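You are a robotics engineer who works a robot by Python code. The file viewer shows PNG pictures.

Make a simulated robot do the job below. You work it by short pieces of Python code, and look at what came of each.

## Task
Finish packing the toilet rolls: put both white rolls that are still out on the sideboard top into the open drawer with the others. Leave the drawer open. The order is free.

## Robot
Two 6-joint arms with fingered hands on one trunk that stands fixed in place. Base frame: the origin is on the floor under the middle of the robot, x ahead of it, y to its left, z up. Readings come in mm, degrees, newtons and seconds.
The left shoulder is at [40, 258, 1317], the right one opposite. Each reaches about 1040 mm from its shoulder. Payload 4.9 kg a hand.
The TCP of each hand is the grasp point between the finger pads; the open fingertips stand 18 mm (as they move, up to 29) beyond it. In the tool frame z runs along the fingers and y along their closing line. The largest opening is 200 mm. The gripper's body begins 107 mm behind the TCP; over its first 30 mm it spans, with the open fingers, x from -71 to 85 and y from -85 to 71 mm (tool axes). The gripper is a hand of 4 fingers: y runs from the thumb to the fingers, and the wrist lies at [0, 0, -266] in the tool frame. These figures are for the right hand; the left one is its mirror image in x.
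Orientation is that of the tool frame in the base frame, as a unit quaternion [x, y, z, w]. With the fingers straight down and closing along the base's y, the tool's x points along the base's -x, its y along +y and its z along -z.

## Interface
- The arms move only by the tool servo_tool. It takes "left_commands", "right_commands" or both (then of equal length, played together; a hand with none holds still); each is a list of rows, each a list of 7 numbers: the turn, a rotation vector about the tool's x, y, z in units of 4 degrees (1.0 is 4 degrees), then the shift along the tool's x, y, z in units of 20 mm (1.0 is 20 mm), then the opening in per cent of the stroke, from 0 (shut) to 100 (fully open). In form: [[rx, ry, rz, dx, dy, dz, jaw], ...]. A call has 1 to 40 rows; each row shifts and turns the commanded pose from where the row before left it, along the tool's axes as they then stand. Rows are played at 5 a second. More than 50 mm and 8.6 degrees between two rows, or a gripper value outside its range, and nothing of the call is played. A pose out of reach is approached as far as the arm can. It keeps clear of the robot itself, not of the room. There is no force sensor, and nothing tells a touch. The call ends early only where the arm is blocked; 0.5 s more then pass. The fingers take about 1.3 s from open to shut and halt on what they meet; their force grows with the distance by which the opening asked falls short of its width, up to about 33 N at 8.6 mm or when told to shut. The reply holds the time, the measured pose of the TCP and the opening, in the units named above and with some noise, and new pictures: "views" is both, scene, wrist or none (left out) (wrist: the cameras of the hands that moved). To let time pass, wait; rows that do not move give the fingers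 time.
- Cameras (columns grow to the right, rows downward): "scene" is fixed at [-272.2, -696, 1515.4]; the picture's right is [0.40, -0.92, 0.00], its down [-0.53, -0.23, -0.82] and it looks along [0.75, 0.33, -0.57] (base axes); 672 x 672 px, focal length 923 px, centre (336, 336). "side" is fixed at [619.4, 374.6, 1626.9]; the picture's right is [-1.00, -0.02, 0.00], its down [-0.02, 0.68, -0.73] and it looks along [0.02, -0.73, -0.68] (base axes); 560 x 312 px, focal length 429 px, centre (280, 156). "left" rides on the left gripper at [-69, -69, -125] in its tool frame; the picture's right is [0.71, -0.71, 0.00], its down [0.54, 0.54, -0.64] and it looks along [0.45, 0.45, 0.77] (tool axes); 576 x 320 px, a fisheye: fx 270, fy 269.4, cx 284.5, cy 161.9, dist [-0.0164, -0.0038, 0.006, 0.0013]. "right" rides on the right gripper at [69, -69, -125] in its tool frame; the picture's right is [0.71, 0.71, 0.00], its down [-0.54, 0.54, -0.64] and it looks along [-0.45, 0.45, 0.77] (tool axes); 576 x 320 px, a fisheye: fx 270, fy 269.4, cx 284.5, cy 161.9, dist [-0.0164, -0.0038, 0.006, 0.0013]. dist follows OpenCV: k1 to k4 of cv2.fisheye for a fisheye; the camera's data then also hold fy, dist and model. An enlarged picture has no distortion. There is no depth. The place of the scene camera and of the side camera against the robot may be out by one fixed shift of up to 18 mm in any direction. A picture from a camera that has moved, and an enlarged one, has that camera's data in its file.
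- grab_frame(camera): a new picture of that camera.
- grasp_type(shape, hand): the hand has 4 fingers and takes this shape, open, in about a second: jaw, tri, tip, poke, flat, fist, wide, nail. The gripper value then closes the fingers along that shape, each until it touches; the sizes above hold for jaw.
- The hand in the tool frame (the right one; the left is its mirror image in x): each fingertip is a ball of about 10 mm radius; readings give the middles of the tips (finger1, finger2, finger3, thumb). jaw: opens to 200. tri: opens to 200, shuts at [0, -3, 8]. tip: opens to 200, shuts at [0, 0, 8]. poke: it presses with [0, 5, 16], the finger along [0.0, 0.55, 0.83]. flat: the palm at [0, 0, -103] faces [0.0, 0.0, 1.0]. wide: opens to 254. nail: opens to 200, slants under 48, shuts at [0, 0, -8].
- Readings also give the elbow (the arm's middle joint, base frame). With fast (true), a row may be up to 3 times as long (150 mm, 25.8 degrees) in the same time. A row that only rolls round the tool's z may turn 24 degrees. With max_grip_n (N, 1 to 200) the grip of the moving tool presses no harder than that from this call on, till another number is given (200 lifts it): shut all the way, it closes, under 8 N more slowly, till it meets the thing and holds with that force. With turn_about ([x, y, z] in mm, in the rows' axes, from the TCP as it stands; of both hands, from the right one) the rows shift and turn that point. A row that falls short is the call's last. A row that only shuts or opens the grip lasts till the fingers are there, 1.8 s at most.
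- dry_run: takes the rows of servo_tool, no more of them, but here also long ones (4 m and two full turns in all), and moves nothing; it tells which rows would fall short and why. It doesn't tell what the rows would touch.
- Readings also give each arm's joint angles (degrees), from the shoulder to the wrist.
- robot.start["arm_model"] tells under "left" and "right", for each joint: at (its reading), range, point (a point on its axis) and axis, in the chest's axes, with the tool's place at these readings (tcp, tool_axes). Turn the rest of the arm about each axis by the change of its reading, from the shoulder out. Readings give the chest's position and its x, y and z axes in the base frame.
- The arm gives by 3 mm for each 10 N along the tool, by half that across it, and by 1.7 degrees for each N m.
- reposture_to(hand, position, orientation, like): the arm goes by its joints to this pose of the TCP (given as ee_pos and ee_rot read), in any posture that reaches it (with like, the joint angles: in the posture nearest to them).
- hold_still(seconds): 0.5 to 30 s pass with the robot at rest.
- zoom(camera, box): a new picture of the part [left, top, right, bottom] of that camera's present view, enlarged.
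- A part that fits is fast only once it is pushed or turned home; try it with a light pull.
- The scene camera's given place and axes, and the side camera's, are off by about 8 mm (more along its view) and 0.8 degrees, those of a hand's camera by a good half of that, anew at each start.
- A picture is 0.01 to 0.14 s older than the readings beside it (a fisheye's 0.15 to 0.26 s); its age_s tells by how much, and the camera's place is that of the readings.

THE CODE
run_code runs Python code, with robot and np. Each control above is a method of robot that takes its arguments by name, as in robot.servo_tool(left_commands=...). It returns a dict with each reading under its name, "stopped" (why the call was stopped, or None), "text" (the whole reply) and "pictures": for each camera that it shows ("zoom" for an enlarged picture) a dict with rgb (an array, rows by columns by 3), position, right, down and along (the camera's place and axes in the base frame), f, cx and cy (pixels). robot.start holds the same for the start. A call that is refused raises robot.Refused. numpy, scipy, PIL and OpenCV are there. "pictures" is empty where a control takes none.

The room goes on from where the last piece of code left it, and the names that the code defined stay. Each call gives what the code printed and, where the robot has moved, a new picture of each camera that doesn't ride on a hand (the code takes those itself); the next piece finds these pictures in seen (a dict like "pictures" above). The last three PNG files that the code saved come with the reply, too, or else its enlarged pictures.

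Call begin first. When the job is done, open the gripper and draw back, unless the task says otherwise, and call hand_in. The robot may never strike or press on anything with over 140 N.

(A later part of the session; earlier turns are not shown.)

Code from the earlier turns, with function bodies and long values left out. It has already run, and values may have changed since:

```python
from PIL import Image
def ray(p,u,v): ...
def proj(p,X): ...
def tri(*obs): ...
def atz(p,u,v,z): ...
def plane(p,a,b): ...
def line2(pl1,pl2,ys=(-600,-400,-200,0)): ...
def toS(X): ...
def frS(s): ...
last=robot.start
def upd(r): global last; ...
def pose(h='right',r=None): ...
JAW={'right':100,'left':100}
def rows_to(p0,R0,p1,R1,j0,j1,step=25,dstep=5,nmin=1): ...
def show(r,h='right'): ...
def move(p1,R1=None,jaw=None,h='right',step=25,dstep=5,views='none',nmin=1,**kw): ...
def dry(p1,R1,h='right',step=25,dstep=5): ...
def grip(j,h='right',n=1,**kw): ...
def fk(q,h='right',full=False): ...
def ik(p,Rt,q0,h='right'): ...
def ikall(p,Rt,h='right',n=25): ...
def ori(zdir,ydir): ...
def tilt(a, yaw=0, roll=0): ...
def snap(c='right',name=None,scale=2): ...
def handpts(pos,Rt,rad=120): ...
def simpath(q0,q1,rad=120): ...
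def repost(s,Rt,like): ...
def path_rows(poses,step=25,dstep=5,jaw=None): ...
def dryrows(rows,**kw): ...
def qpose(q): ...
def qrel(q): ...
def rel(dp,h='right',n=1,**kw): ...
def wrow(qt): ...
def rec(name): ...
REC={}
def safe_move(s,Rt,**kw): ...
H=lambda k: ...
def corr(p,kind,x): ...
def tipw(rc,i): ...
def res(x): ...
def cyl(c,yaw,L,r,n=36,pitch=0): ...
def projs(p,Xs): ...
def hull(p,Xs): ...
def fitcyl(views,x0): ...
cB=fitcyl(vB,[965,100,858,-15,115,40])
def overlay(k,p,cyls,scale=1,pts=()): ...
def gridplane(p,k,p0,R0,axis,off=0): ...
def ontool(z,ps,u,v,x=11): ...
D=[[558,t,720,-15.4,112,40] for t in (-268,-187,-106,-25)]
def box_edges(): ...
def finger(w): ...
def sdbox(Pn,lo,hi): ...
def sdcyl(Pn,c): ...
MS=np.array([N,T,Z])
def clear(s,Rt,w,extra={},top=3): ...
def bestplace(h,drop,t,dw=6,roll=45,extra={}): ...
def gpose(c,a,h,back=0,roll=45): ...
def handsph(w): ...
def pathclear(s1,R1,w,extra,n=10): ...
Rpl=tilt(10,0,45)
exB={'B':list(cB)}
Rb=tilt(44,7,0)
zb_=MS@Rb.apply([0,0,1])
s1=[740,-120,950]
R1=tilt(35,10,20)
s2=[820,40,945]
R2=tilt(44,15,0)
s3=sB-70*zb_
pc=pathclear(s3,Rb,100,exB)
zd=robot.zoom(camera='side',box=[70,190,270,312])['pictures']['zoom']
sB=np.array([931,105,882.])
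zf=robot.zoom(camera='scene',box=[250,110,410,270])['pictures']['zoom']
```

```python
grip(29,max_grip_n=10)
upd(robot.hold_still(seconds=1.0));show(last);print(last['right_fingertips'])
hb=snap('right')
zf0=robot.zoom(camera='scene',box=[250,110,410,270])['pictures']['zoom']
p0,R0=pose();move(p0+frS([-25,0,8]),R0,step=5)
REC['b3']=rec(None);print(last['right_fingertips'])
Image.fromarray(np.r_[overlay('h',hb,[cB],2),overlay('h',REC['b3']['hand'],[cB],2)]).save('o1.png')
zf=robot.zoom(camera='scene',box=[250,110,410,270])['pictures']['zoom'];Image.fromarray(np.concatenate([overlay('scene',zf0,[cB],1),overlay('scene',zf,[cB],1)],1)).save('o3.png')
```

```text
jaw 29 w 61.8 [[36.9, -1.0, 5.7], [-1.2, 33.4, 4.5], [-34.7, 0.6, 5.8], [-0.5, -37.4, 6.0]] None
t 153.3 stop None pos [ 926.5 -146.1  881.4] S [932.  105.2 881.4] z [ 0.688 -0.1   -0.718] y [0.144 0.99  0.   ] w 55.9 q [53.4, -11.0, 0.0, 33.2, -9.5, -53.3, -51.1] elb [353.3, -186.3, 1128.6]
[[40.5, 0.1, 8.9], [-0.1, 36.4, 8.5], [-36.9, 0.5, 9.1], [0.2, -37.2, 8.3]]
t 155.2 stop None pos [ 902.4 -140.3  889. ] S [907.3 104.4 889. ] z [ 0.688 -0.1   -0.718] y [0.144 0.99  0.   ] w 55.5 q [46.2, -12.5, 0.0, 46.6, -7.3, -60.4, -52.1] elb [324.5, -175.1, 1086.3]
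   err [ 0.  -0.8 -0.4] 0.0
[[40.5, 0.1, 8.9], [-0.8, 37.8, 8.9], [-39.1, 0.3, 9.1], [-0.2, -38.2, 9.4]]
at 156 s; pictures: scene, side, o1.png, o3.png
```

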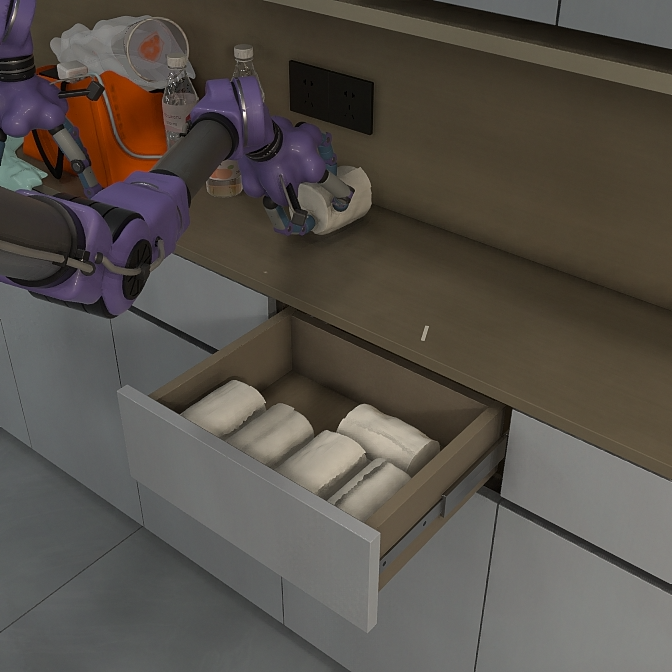

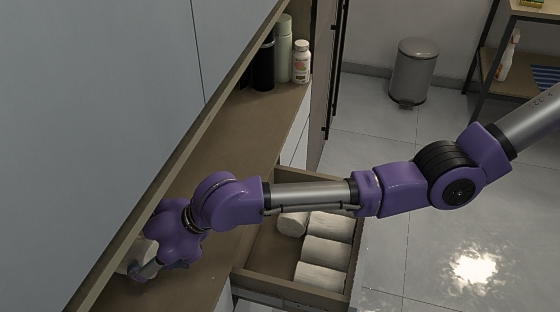

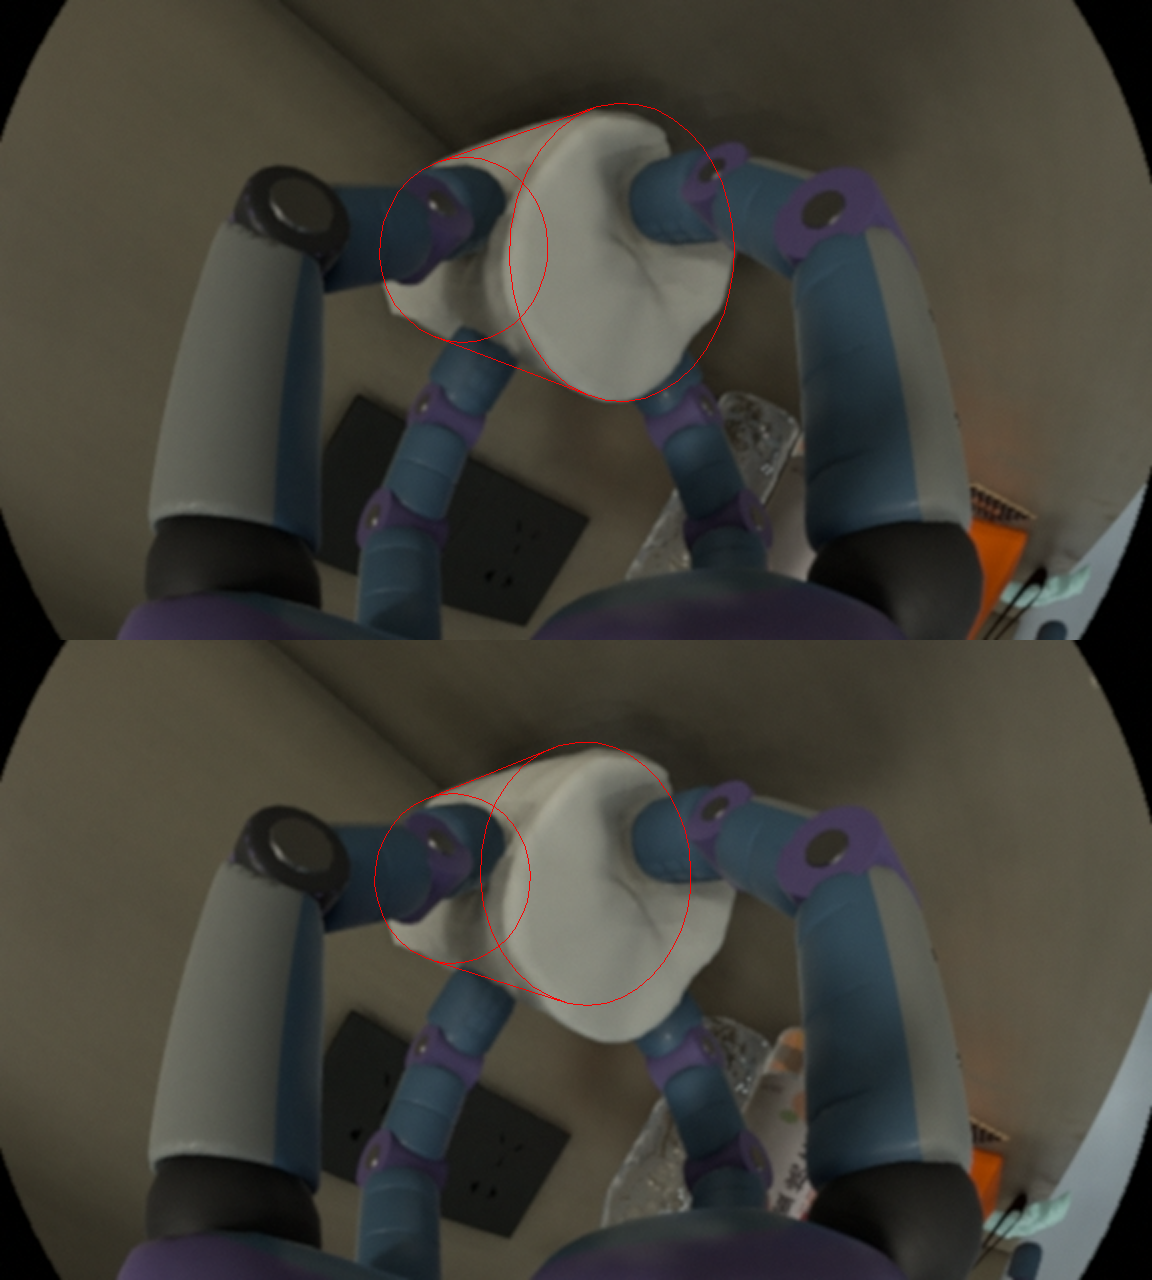

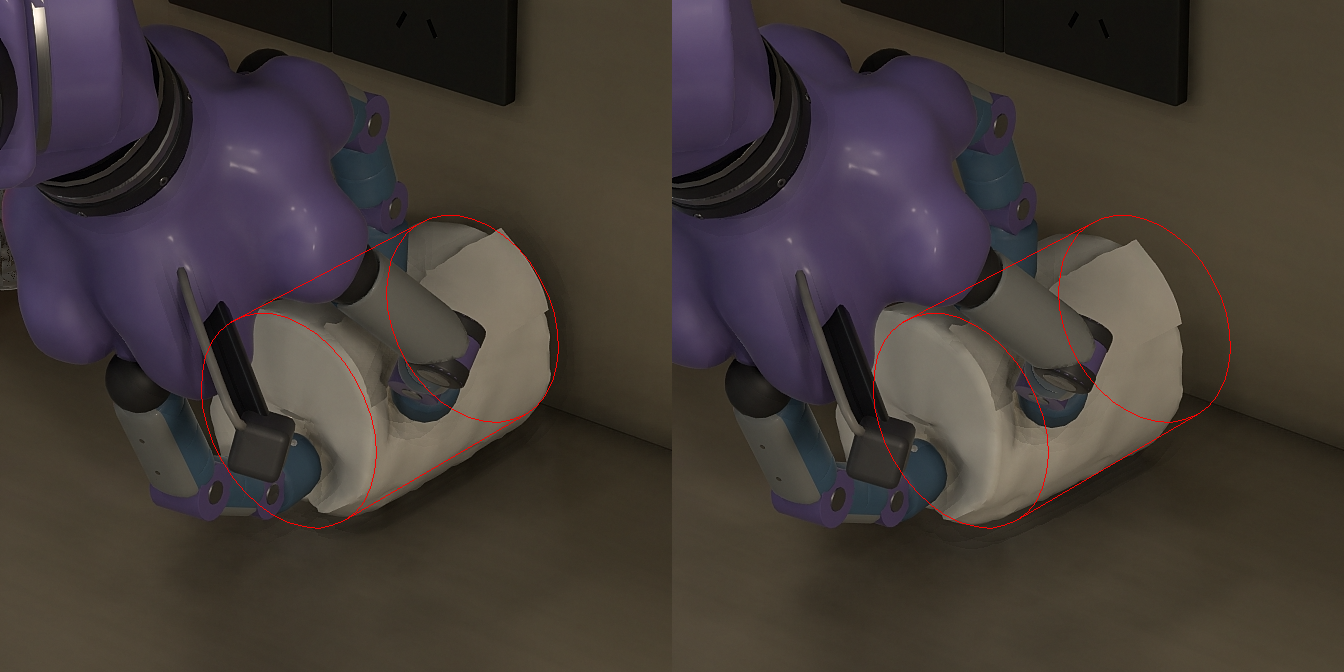

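```python
for s,yw in [([880,30,892],40),([862,-90,892],82)]:
    Rt=tilt(44,yw,0);pc=pathclear(s,Rt,60,{});print(pc);assert pc[0][0]>5
    safe_move(s,Rt,step=8,dstep=3)
REC['b4']=rec(None);print(last['right_fingertips'])
Image.fromarray(overlay('h',REC['b4']['hand'],[],2)).save('o1.png')
zd=robot.zoom(camera='side',box=[110,130,310,260])['pictures']['zoom'];Image.fromarray(overlay('side',zd,[],2)).save('o2.png')
```

```text
[(23.9, 'counter', 'f1.10', 0.0), (61.8, 'shelf', 'wrist', 1.0), (71.5, 'back', 'f1.5', 0.5), (83.0, 'sideL', 'f1.5', 0.5)]
ik [ 37.4   2.2   0.   63.5  41.8 -72.2 -98.9] 0.0 every row is in reach
t 158.3 stop None pos [ 855.7 -203.5  891.5] S [879.   31.  891.5] z [ 0.631  0.291 -0.719] y [-0.416  0.909  0.003] w 55.5 q [37.2, 2.3, 0.0, 63.7, 42.1, -72.2, -98.8] elb [294.4, -275.3, 1039.0]
   err [-0.7  1.3 -0.5] 0.1
[(26.3, 'counter', 'f1.10', 0.0), (61.7, 'shelf', 'wrist', 0.9), (71.6, 'back', 'f1.5', 0.0), (90.0, 'sideL', 'f1.7', 0.0)]
ik [  57.8   17.6    0.    25.2   83.   -96.8 -149.2] 0.0 every row is in reach
t 162.1 stop None pos [ 806.9 -315.5  891.2] S [861.7 -89.9 891.2] z [ 0.281  0.638 -0.717] y [-0.916  0.401 -0.002] w 55.5 q [56.9, 17.8, 0.0, 26.6, 83.5, -97.0, -148.6] elb [352.2, -373.3, 1150.8]
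   err [-0.3  0.2 -0.8] 0.3
[[40.5, 0.1, 8.9], [-0.6, 39.0, 8.7], [-39.1, 0.3, 9.1], [-0.2, -38.2, 9.4]]
at 163 s; pictures: scene, side, o1.png, o2.png
```

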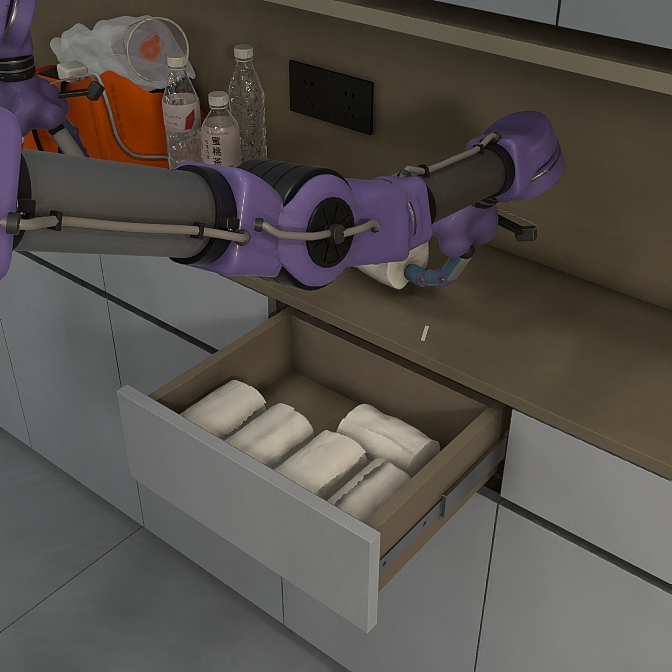

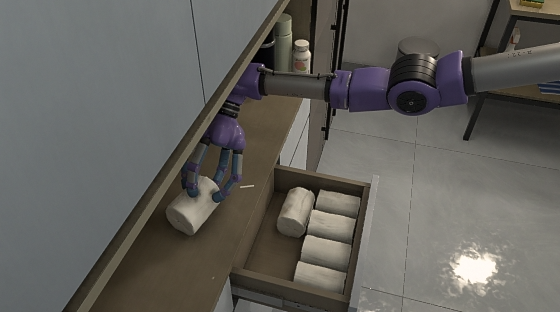

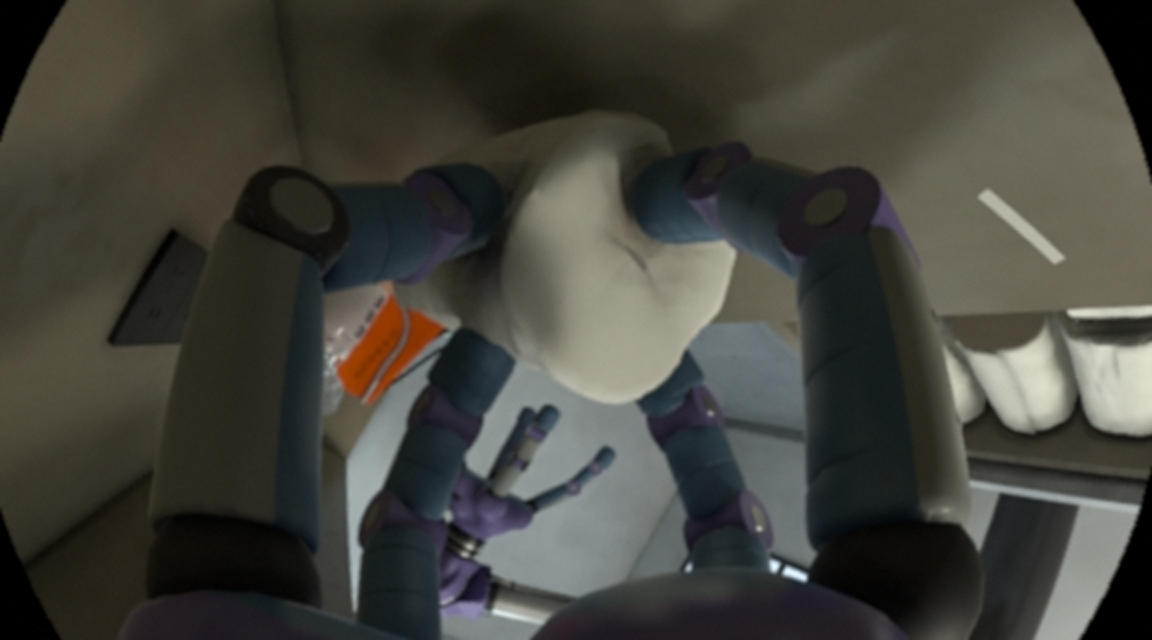

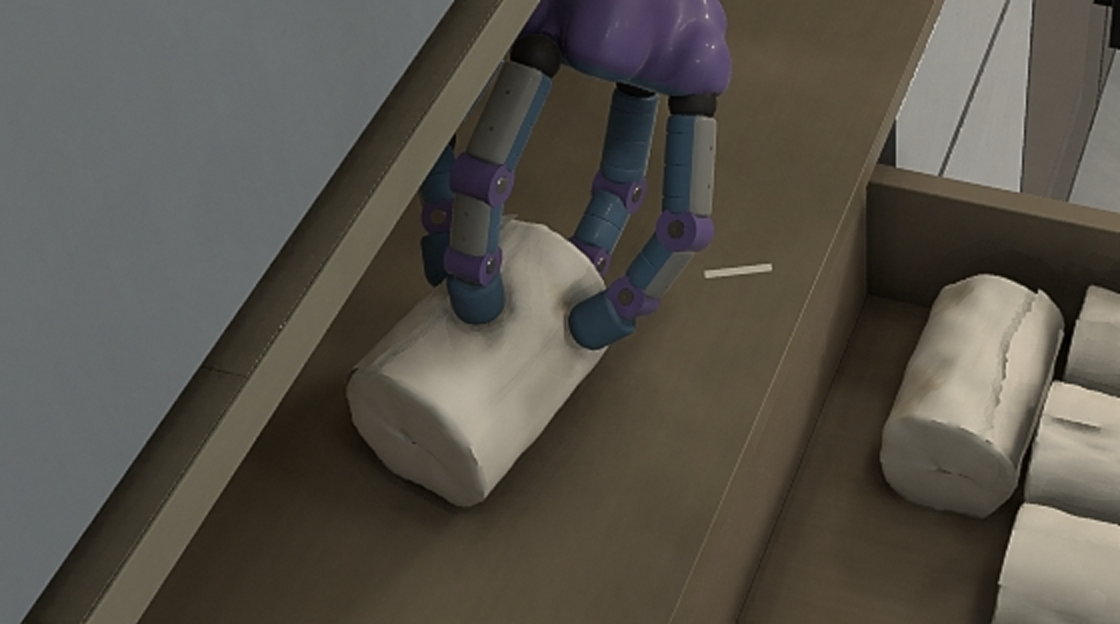

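```python
Rt=tilt(44,82,0)
move(frS([862,-90,884]),Rt,step=4)
r=upd(robot.servo_tool(right_commands=[[0,0,0,0,0,0,float(j)] for j in (33,37,41,45,50)],views='none'));JAW['right']=50
upd(robot.hold_still(seconds=1.0));show(last)
hb=snap('right')
zt=MS@Rt.apply([0,0,1]);s=np.array([862,-90,884])-60*zt+[-5,0,0];print(s,pathclear(s,Rt,100,{}))
safe_move(s,Rt,step=6)
REC['b5']=rec(None)
Image.fromarray(np.r_[overlay('h',hb,[],2),overlay('h',REC['b5']['hand'],[],2)]).save('o1.png')
zd=robot.zoom(camera='side',box=[110,130,310,260])['pictures']['zoom'];Image.fromarray(overlay('side',zd,[],2)).save('o2.png')
```

```text
t 164.0 stop None pos [ 806.2 -317.   885.5] S [861.4 -91.5 885.5] z [ 0.276  0.637 -0.72 ] y [-0.919  0.395 -0.002] w 55.5 q [58.4, 17.7, 0.0, 23.0, 82.7, -95.9, -151.2] elb [360.0, -372.8, 1160.4]
   err [-1.  -1.3  1.5] 0.2
t 167.5 stop None pos [ 806.2 -316.8  885.1] S [861.4 -91.3 885.1] z [ 0.276  0.637 -0.72 ] y [-0.919  0.395 -0.002] w 100.0 q [58.4, 17.7, 0.0, 23.0, 82.7, -95.8, -151.2] elb [360.0, -373.1, 1159.1]
[ 851.19933443 -131.27388018  927.16038802] [(8.7, 'counter', 'f1.14', 0.0), (26.5, 'shelf', 'wrist', 1.0), (78.4, 'back', 'f2.14', 0.0), (93.2, 'wall', 'th.5', 0.0)]
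ik [  52.3   21.9    0.    38.6   90.5 -106.1 -139.8] 0.0 every row is in reach
t 170.0 stop None pos [ 786.4 -352.3  926.7] S [ 851.7 -130.8  926.7] z [ 0.276  0.637 -0.72 ] y [-0.919  0.395 -0.002] w 99.9 q [52.4, 21.9, 0.0, 38.3, 90.5, -106.1, -140.1] elb [333.7, -398.0, 1132.5]
   err [ 0.6  0.3 -0.5] 0.2
at 171 s; pictures: scene, side, o1.png, o2.png
```

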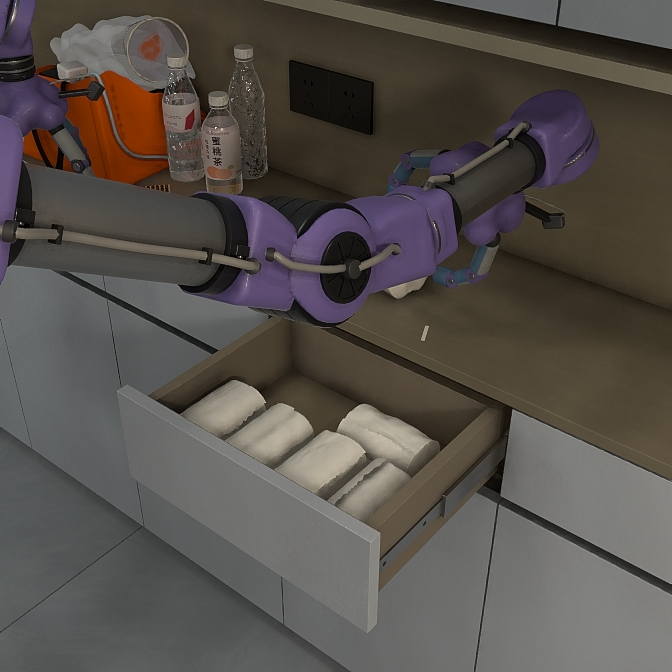

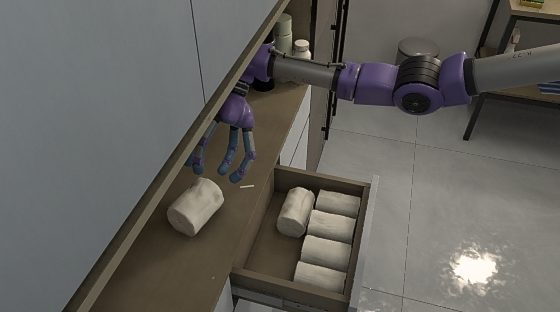

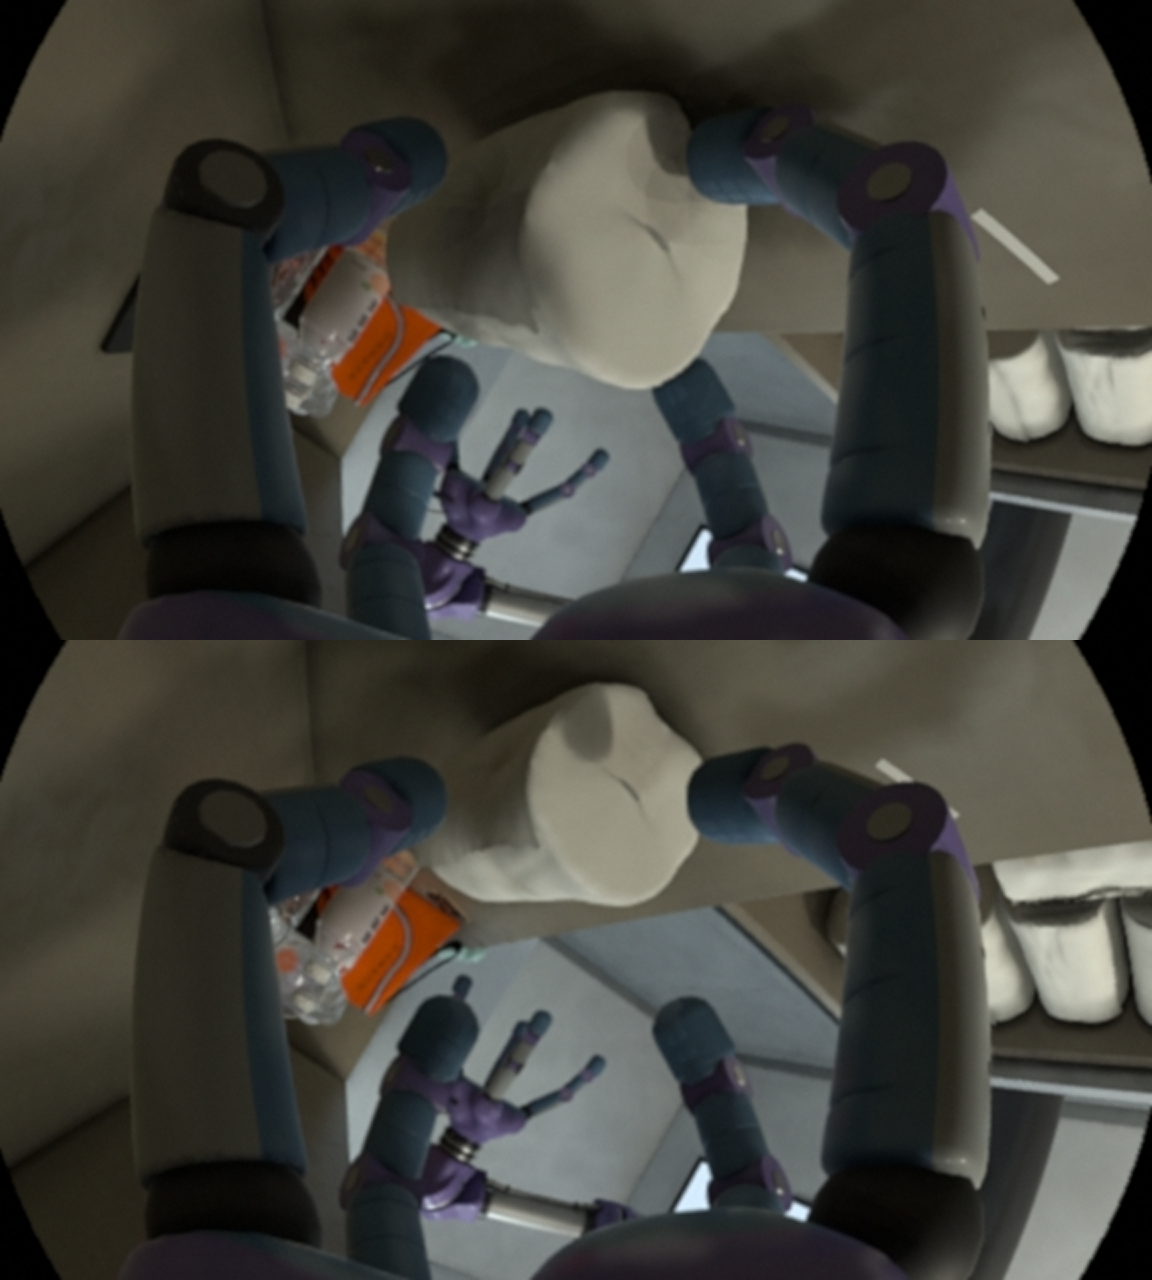

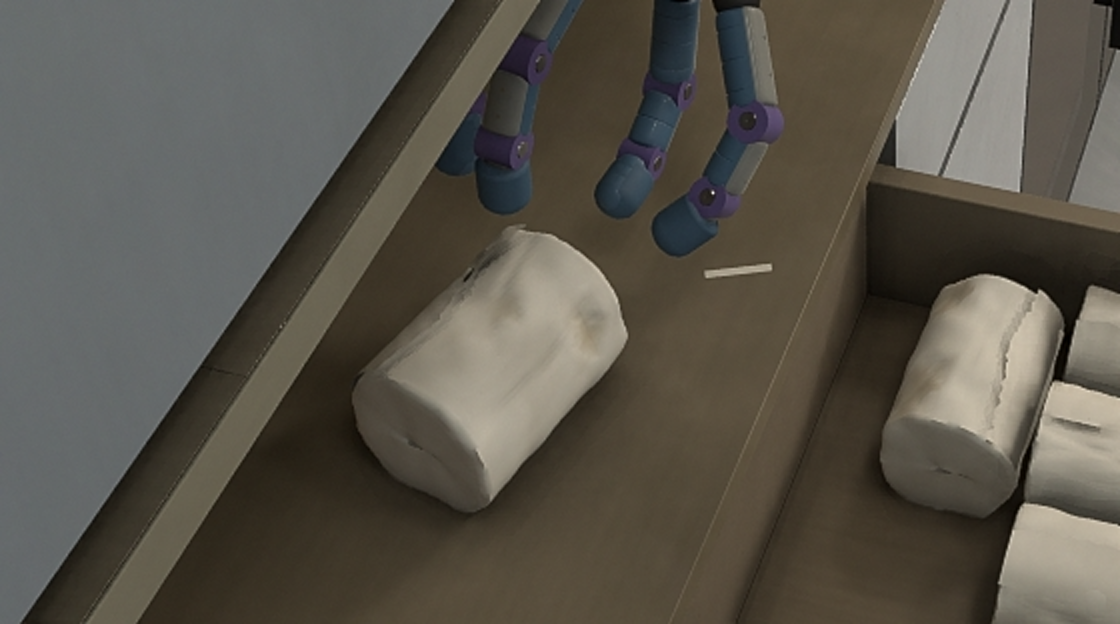

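```python
cB2=[872,-55,858,60,112,42];ex={'B':cB2}
for s,Rt in [([790,-150,940],tilt(42,45,15)),([775,-80,945],tilt(34,0,45))]:
    pc=pathclear(s,Rt,110,ex);print(pc);assert pc[0][0]>8
    safe_move(s,Rt,step=12,dstep=4)
grip(78)
REC['b6']=rec(None);hb=REC['b6']['hand']
Image.fromarray(overlay('h',hb,[cB2],2)).save('o1.png')
zd=robot.zoom(camera='side',box=[110,130,310,260])['pictures']['zoom'];Image.fromarray(overlay('side',zd,[cB2],2)).save('o2.png')
zf=robot.zoom(camera='scene',box=[300,170,460,330])['pictures']['zoom'];Image.fromarray(overlay('scene',zf,[cB2],1)).save('o3.png')
```

```text
[(20.1, 'shelf', 'wrist', 0.5), (36.7, 'B', 'th.14', 0.1), (46.6, 'counter', 'f1.14', 0.0), (78.9, 'back', 'f1.14', 0.6)]
ik [ 20.6  27.4   0.   91.1  73.3 -88.5 -77. ] 0.0 every row is in reach
t 173.5 stop None pos [ 721.4 -353.8  941.2] S [ 789.5 -149.5  941.2] z [ 0.584  0.33  -0.742] y [-0.304  0.936  0.177] w 99.9 q [20.4, 27.7, 0.0, 91.5, 73.5, -88.5, -76.3] elb [184.3, -432.6, 1017.4]
   err [-0.4  0.6  1.2] 0.4
[(45.4, 'shelf', 'wrist', 0.0), (63.4, 'B', 'f3.14', 0.9), (64.2, 'counter', 'f1.14', 0.0), (86.2, 'back', 'f1.14', 0.0)]
ik [  24.5   -2.5    0.    96.1   22.6 -106.1    1.6] 0.0 every row is in reach
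t 177.6 stop None pos [ 725.3 -283.1  944.3] S [774.4 -80.3 944.3] z [ 0.538 -0.145 -0.831] y [0.753 0.526 0.396] w 99.9 q [24.3, -2.0, 0.0, 96.4, 23.3, -106.3, 1.7] elb [219.7, -244.0, 989.1]
   err [-0.6 -0.2 -0.7] 0.3
jaw 78 w 153.3 [[86.8, -0.5, 8.2], [-0.2, 86.7, 8.3], [-87.0, -0.5, 8.9], [0.2, -87.5, 8.0]] None
at 179 s; pictures: scene, side, o1.png, o2.png, o3.png
```

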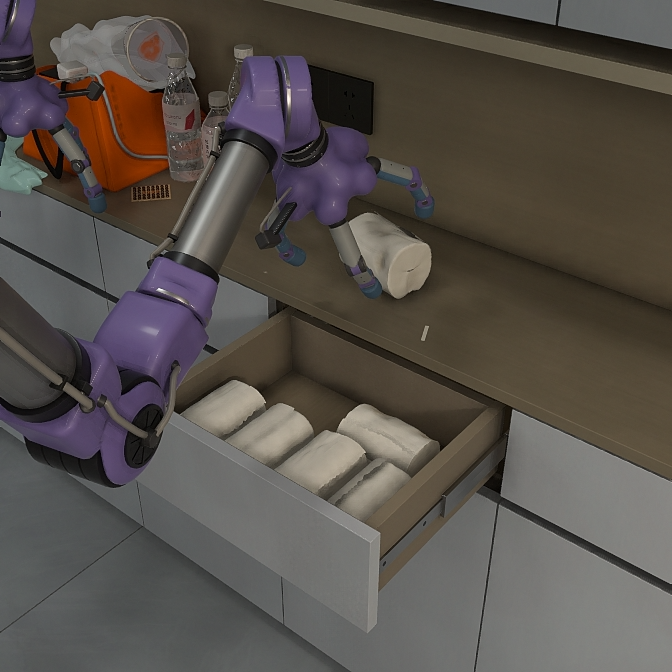

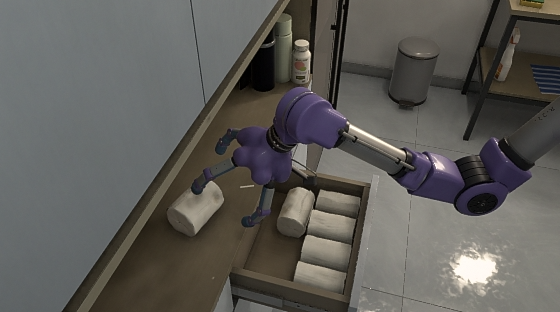

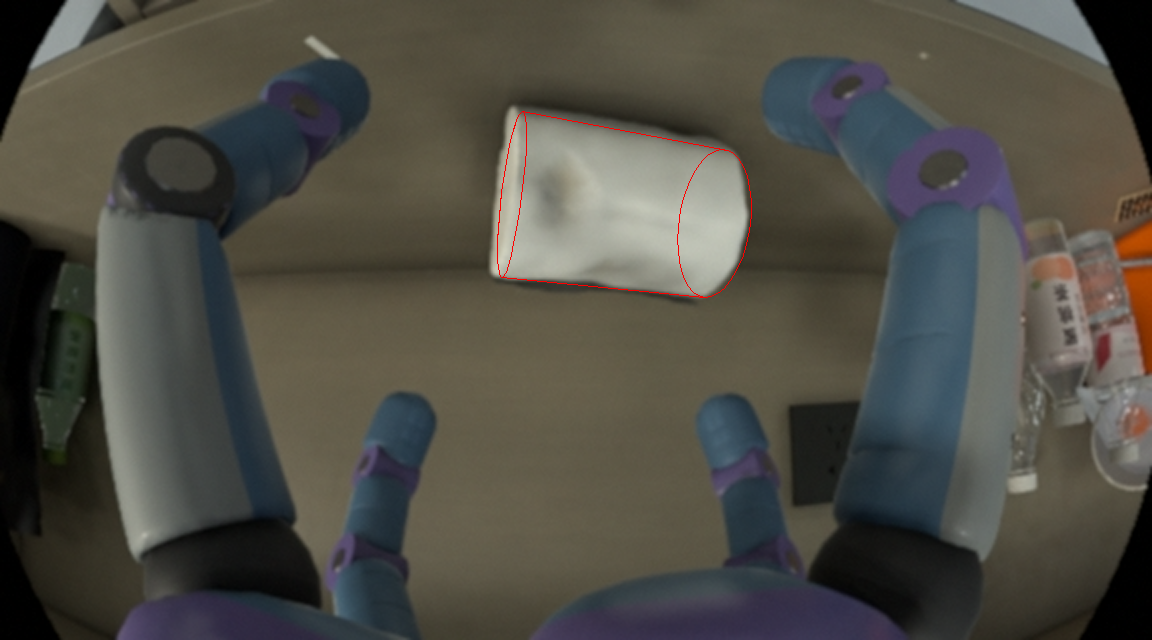

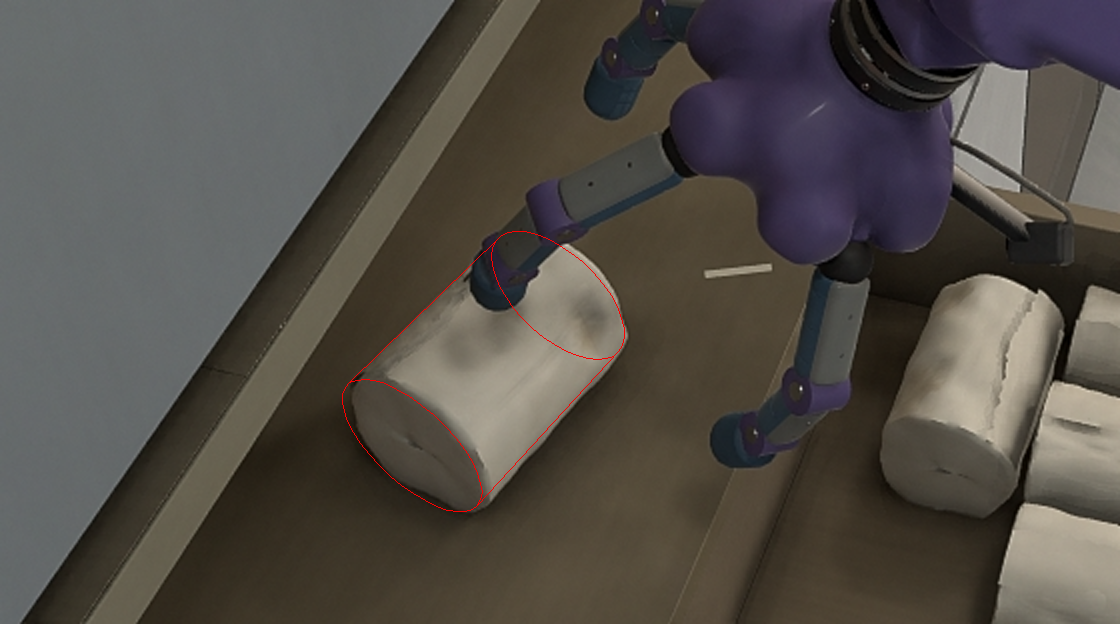

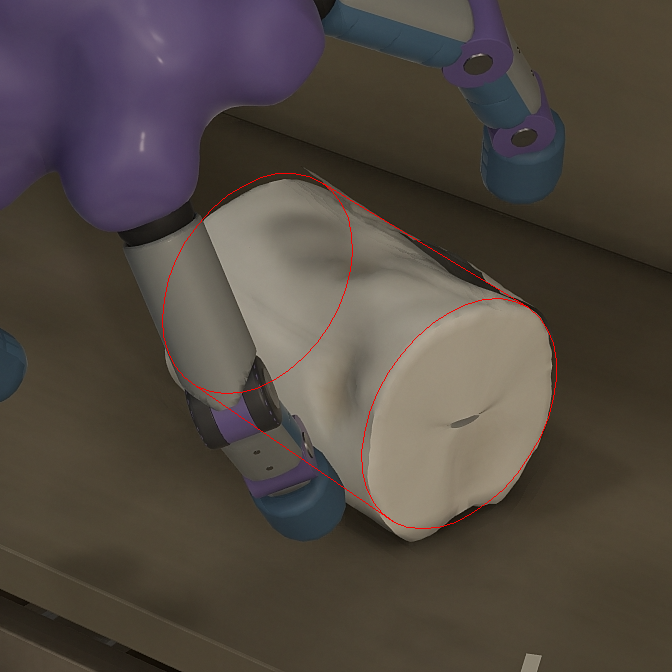

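```python
vB2=[('h',hb,[(512,107),(498,180),(491,268),(600,286),(700,299),(735,270),(749,215),(735,152),(620,125)]),
('scene',zf,[(240,192),(295,180),(420,238),(530,303),(553,370),(535,465),(412,541),(360,515)]),
('side',zd,[(355,385),(365,440),(420,487),(470,512),(560,420),(627,330),(605,275),(420,315)])]
cB2=fitcyl(vB2,cB2);ex={'B':list(cB2)}
sg,Rg=gpose(cB2,31,12);print(sg,clear(sg,Rg,148,ex,4),ik(frS(sg),Rg,last['right_joint angles']))
sp,Rp=gpose(cB2,31,12,55);pc=pathclear(sp,Rp,155,ex);print(pc);assert pc[0][0]>5
safe_move(sp,Rp,step=10,dstep=3)
REC['b7']=rec(None)
Image.fromarray(overlay('h',REC['b7']['hand'],[cB2],2)).save('o1.png')
```

```text
[724.7 -69.2 715.8  76.1  34.1 241. ] rms 39.4
[714.44446117 -69.45817759 732.92453781] [(-62.1, 'B', 'neck'), (-23.5, 'back', 'f2.10'), (-18.2, 'counter', 'f3.7'), (-2.8, 'd3', 'f1.5')] (array([ 10.3,  -4.6,   0. ,  84.9,   9.1, -77.1,  -7.6]), 0.0)
[(-34.7, 'B', 'palm', 0.7), (-9.9, 'counter', 'f3.14', 1.0), (-6.4, 'd3', 'f1.10', 1.0), (-1.0, 'back', 'f3.14', 1.0)]
Traceback (most recent call last):
  File "code53", line 7, in <module>
    sp,Rp=gpose(cB2,31,12,55);pc=pathclear(sp,Rp,155,ex);print(pc);assert pc[0][0]>5
                                                                          ^^^^^^^^^^
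AssertionError
at 179 s; pictures: none, as the robot has not moved
```

```python
vB2[2]=('side',zd,[(u/2,v/2) for u,v in vB2[2][2]])
cB2=fitcyl(vB2,[872,-55,858,60,112,42]);ex={'B':list(cB2)}
assert abs(cB2[0]-872)<8 and abs(cB2[1]+55)<8
sg,Rg=gpose(cB2,31,12);print(sg,clear(sg,Rg,148,ex,4),ik(frS(sg),Rg,last['right_joint angles']))
sp,Rp=gpose(cB2,31,12,55);pc=pathclear(sp,Rp,155,ex);print(pc);assert pc[0][0]>5
safe_move(sp,Rp,step=10,dstep=3)
REC['b7']=rec(None)
Image.fromarray(overlay('h',REC['b7']['hand'],[cB2],2)).save('o1.png')
```

```text
[869.5 -57.9 857.4  61.2 112.   43.3] rms 1.4
[859.49452832 -55.51594508 874.59036638] [(6.6, 'B', 'f1.14'), (8.1, 'counter', 'f1.14'), (40.0, 'back', 'th.14'), (44.1, 'shelf', 'wrist')] (array([ 39. ,  -4.3,   0. ,  63.5,   7.5, -90.3,  12.7]), 0.0)
[(12.1, 'shelf', 'wrist', 1.0), (37.2, 'B', 'f2.14', 1.0), (54.0, 'counter', 'f1.14', 1.0), (76.0, 'back', 'th.14', 1.0)]
ik [  36.5   -6.4    0.    74.3   10.4 -100.9   14.9] 0.0 every row is in reach
t 181.2 stop None pos [ 788.9 -267.7  922.8] S [831.7 -48.6 922.8] z [ 0.452 -0.252 -0.856] y [0.871 0.331 0.363] w 153.4 q [36.5, -6.5, 0.0, 74.5, 10.2, -101.0, 14.7] elb [285.5, -216.3, 1037.6]
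   err [-0.2  0.4  1.1] 0.3
at 182 s; pictures: scene, side, o1.png
```

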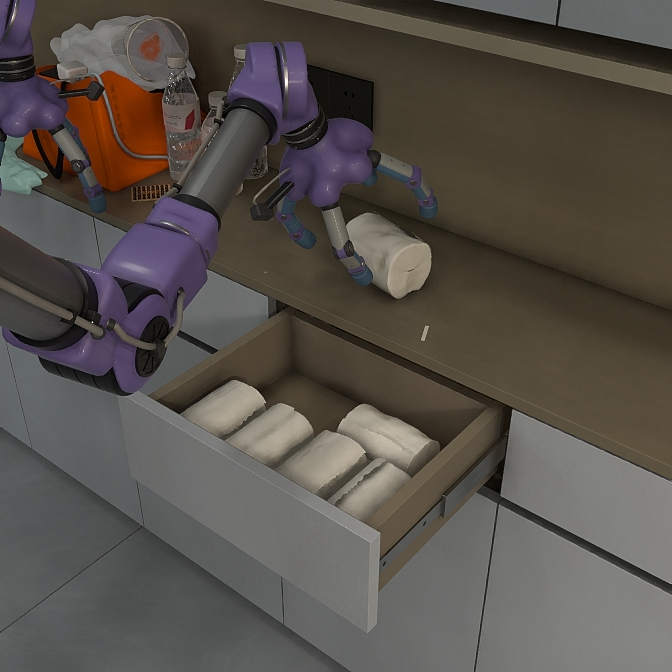

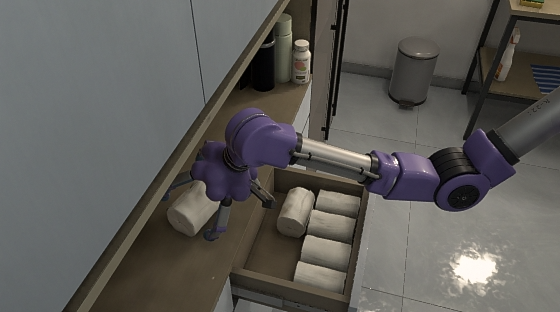

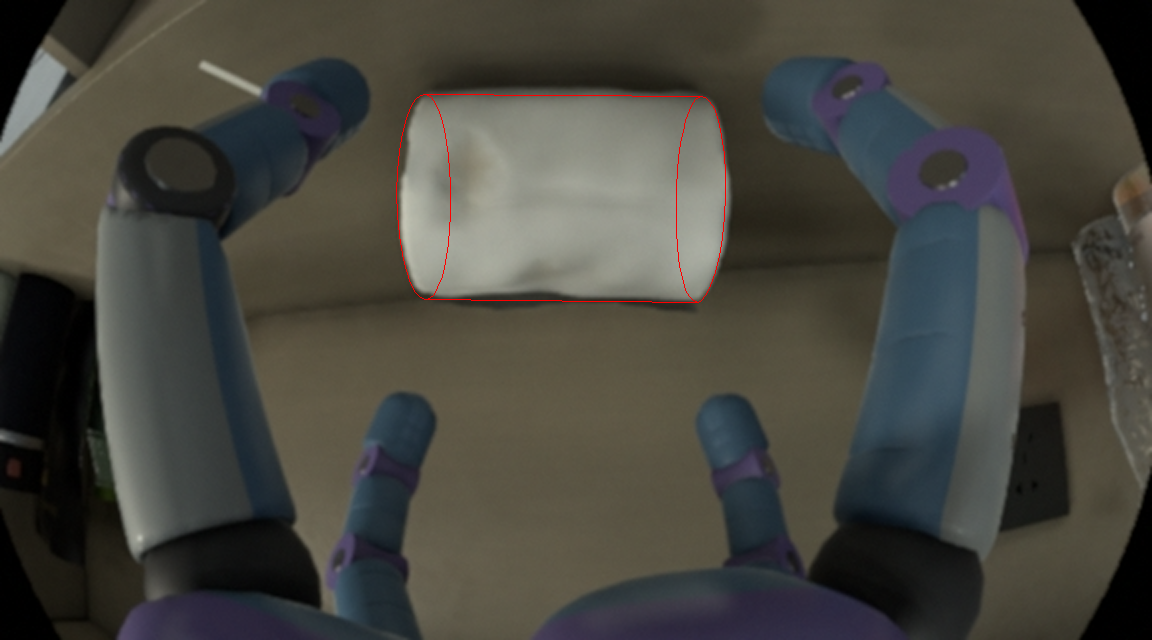

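```python
sg,Rg=gpose(cB2,31,13)
move(frS(sg),Rg,step=8,jaw=74)
upd(robot.hold_still(seconds=0.5));h0=snap('right')
grip(64);grip(47,max_grip_n=10)
upd(robot.hold_still(seconds=0.8));print(last['right_fingertips']);h1=snap('right')
p0,R0=pose();move(p0+frS([-10,0,22]),R0,step=5)
REC['b8']=rec(None);print(last['right_fingertips'])
Image.fromarray(np.r_[overlay('h',h1,[cB2],2),overlay('h',REC['b8']['hand'],[cB2],2)]).save('o1.png')
zf=robot.zoom(camera='scene',box=[300,170,460,330])['pictures']['zoom'];Image.fromarray(overlay('scene',zf,[cB2],1)).save('o3.png')
```

```text
t 183.6 stop None pos [ 813.1 -283.2  873.4] S [859.1 -57.1 873.4] z [ 0.445 -0.252 -0.859] y [0.876 0.32  0.36 ] w 147.8 q [38.9, -4.1, 0.0, 63.6, 7.7, -90.7, 13.1] elb [299.2, -232.3, 1047.4]
   err [-0.3 -1.7 -2. ] 0.5
jaw 64 w 128.2 [[73.1, 0.1, 7.4], [0.5, 74.5, 7.6], [-73.9, 0.6, 7.5], [0.1, -73.6, 8.0]] None
jaw 47 w 101.2 [[62.4, -1.1, 7.9], [-1.0, 61.5, 9.4], [-60.1, 1.5, 7.6], [-0.2, -58.4, 8.6]] None
[[53.4, -1.3, 7.1], [-1.3, 51.2, 7.1], [-49.2, 1.5, 6.1], [-0.1, -53.3, 7.8]]
t 189.2 stop None pos [ 805.3 -279.7  896.7] S [850.7 -55.8 896.7] z [ 0.446 -0.248 -0.86 ] y [0.876 0.32  0.362] w 90.5 q [38.1, -4.6, 0.0, 68.1, 9.6, -95.5, 14.0] elb [295.5, -227.9, 1046.1]
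   err [1.7 0.5 1.4] 0.2
[[57.6, -0.8, 7.8], [-2.3, 55.6, 8.8], [-54.5, 2.3, 7.9], [0.3, -55.6, 8.8]]
at 190 s; pictures: scene, side, o1.png, o3.png
```

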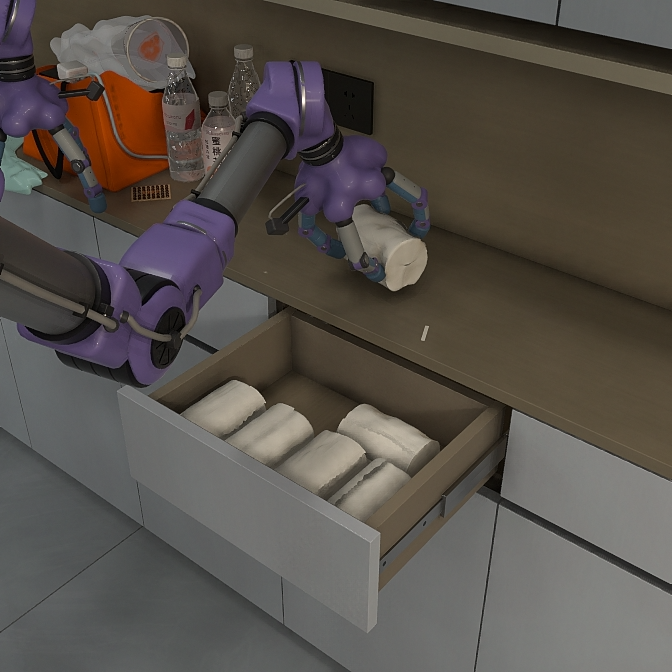

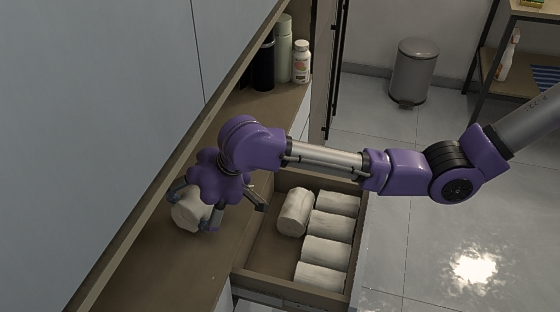

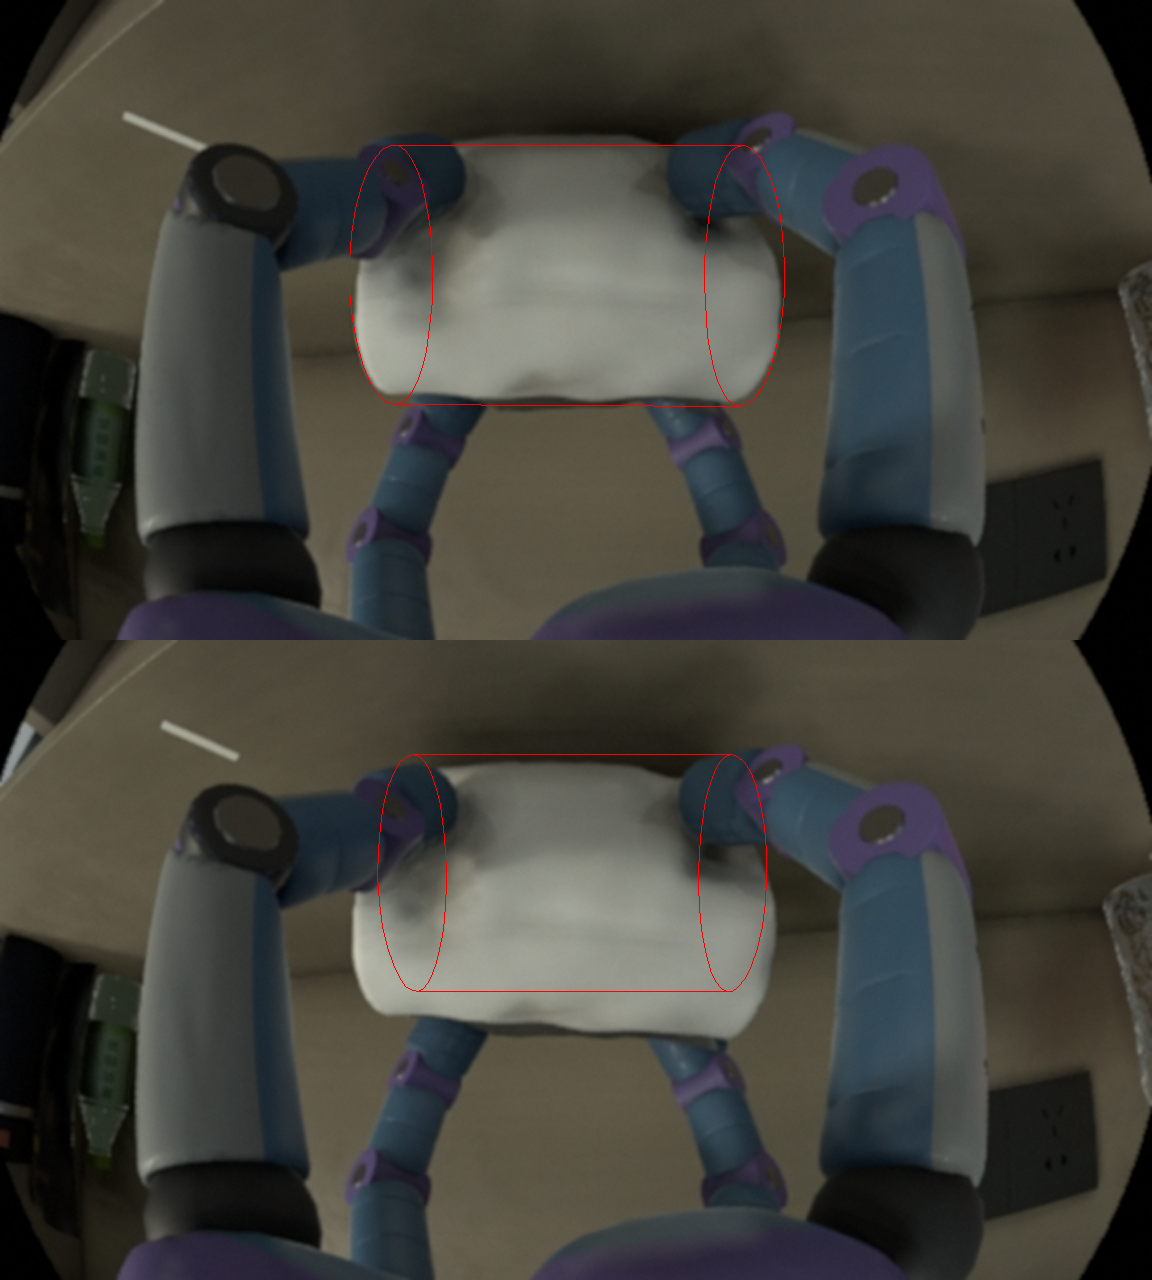

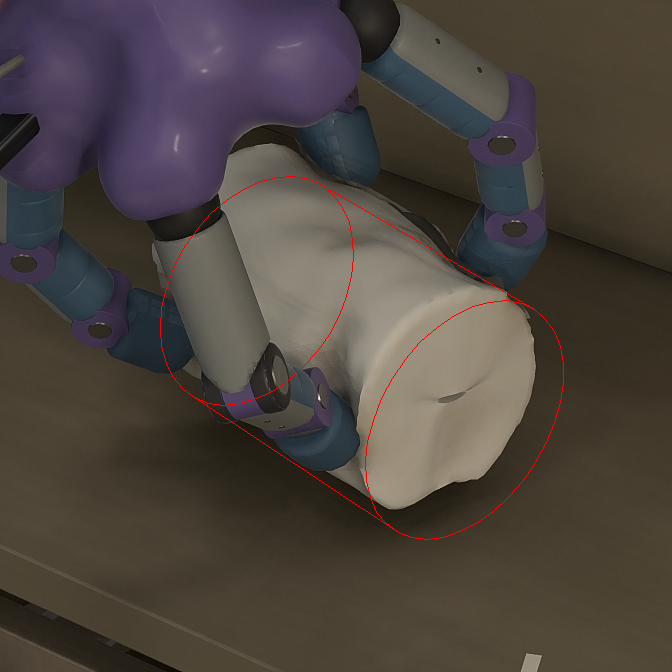

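```python
grip(44)
cA2=[662,-228,720,74.6,113,42];exA={'A':cA2}
for s,Rt in [([800,-62,910],tilt(29,-8,45)),([720,-72,905],tilt(22,0,45)),([677,-72,870],Rpl)]:
    pc=pathclear(s,Rt,90,exA);print(pc);assert pc[0][0]>5
    safe_move(s,Rt,step=10,dstep=2)
REC['b9']=rec(None);print(last['right_fingertips'])
Image.fromarray(overlay('h',REC['b9']['hand'],[cA2],2,box_edges())).save('o1.png')
zd=robot.zoom(camera='side',box=[200,150,400,312])['pictures']['zoom']
p0,R0=pose();cH=list(toS(p0+R0.apply([0,0,28])))+[74.6,112,42]
Image.fromarray(overlay('side',zd,[cH,cA2],2)).save('o2.png')
```

```text
jaw 44 w 82.9 [[54.3, -1.6, 9.0], [-2.2, 51.2, 7.3], [-51.4, 2.0, 8.2], [0.9, -50.2, 7.9]] None
[(25.4, 'shelf', 'wrist', 0.1), (39.4, 'counter', 'f1.14', 0.0), (70.9, 'back', 'th.14', 0.3), (93.0, 'sideL', 'f1.13', 0.4)]
ik [  30.9   -4.8    0.    82.4   17.1 -104.8   10. ] 0.0 every row is in reach
t 192.6 stop None pos [ 757.1 -272.4  911.5] S [802.3 -61.6 911.5] z [ 0.444 -0.194 -0.875] y [0.849 0.404 0.341] w 85.9 q [30.9, -4.6, 0.0, 82.4, 17.1, -104.7, 9.9] elb [260.0, -229.1, 1014.4]
   err [ 2.3 -0.2  1.5] 0.1
[(33.0, 'shelf', 'wrist', 0.0), (55.6, 'counter', 'f1.14', 0.4), (77.7, 'back', 'f1.14', 0.3), (97.9, 'sideL', 'f1.14', 0.1)]
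ik [  23.1   -3.9    0.    96.    31.6 -120.8    9.5] 0.0 every row is in reach
t 195.1 stop None pos [ 672.2 -262.2  905. ] S [717.7 -74.3 905. ] z [ 0.367 -0.099 -0.925] y [0.816 0.511 0.269] w 85.9 q [22.4, -3.7, 0.0, 96.9, 31.6, -120.5, 9.1] elb [211.2, -233.6, 985.7]
   err [-2.8 -1.6  0. ] 0.4
[(47.7, 'counter', 'f2.14', 1.0), (68.7, 'back', 'f2.14', 1.0), (75.6, 'shelf', 'wrist', 0.9), (77.0, 'sideL', 'f1.14', 1.0)]
ik [  23.3   -3.3    0.    92.6   44.2 -134.9   19.6] 0.0 every row is in reach
t 197.2 stop None pos [ 634.4 -247.8  870. ] S [677.4 -70.4 870. ] z [ 0.167 -0.042 -0.985] y [0.859 0.497 0.125] w 85.9 q [23.4, -3.0, 0.0, 92.5, 44.7, -134.9, 19.6] elb [216.9, -238.3, 987.8]
   err [0.8 1.4 0. ] 0.2
[[57.1, -2.4, 9.0], [-2.8, 53.6, 8.0], [-53.2, 1.8, 8.8], [-0.7, -51.8, 8.6]]
at 198 s; pictures: scene, side, o1.png, o2.png
```

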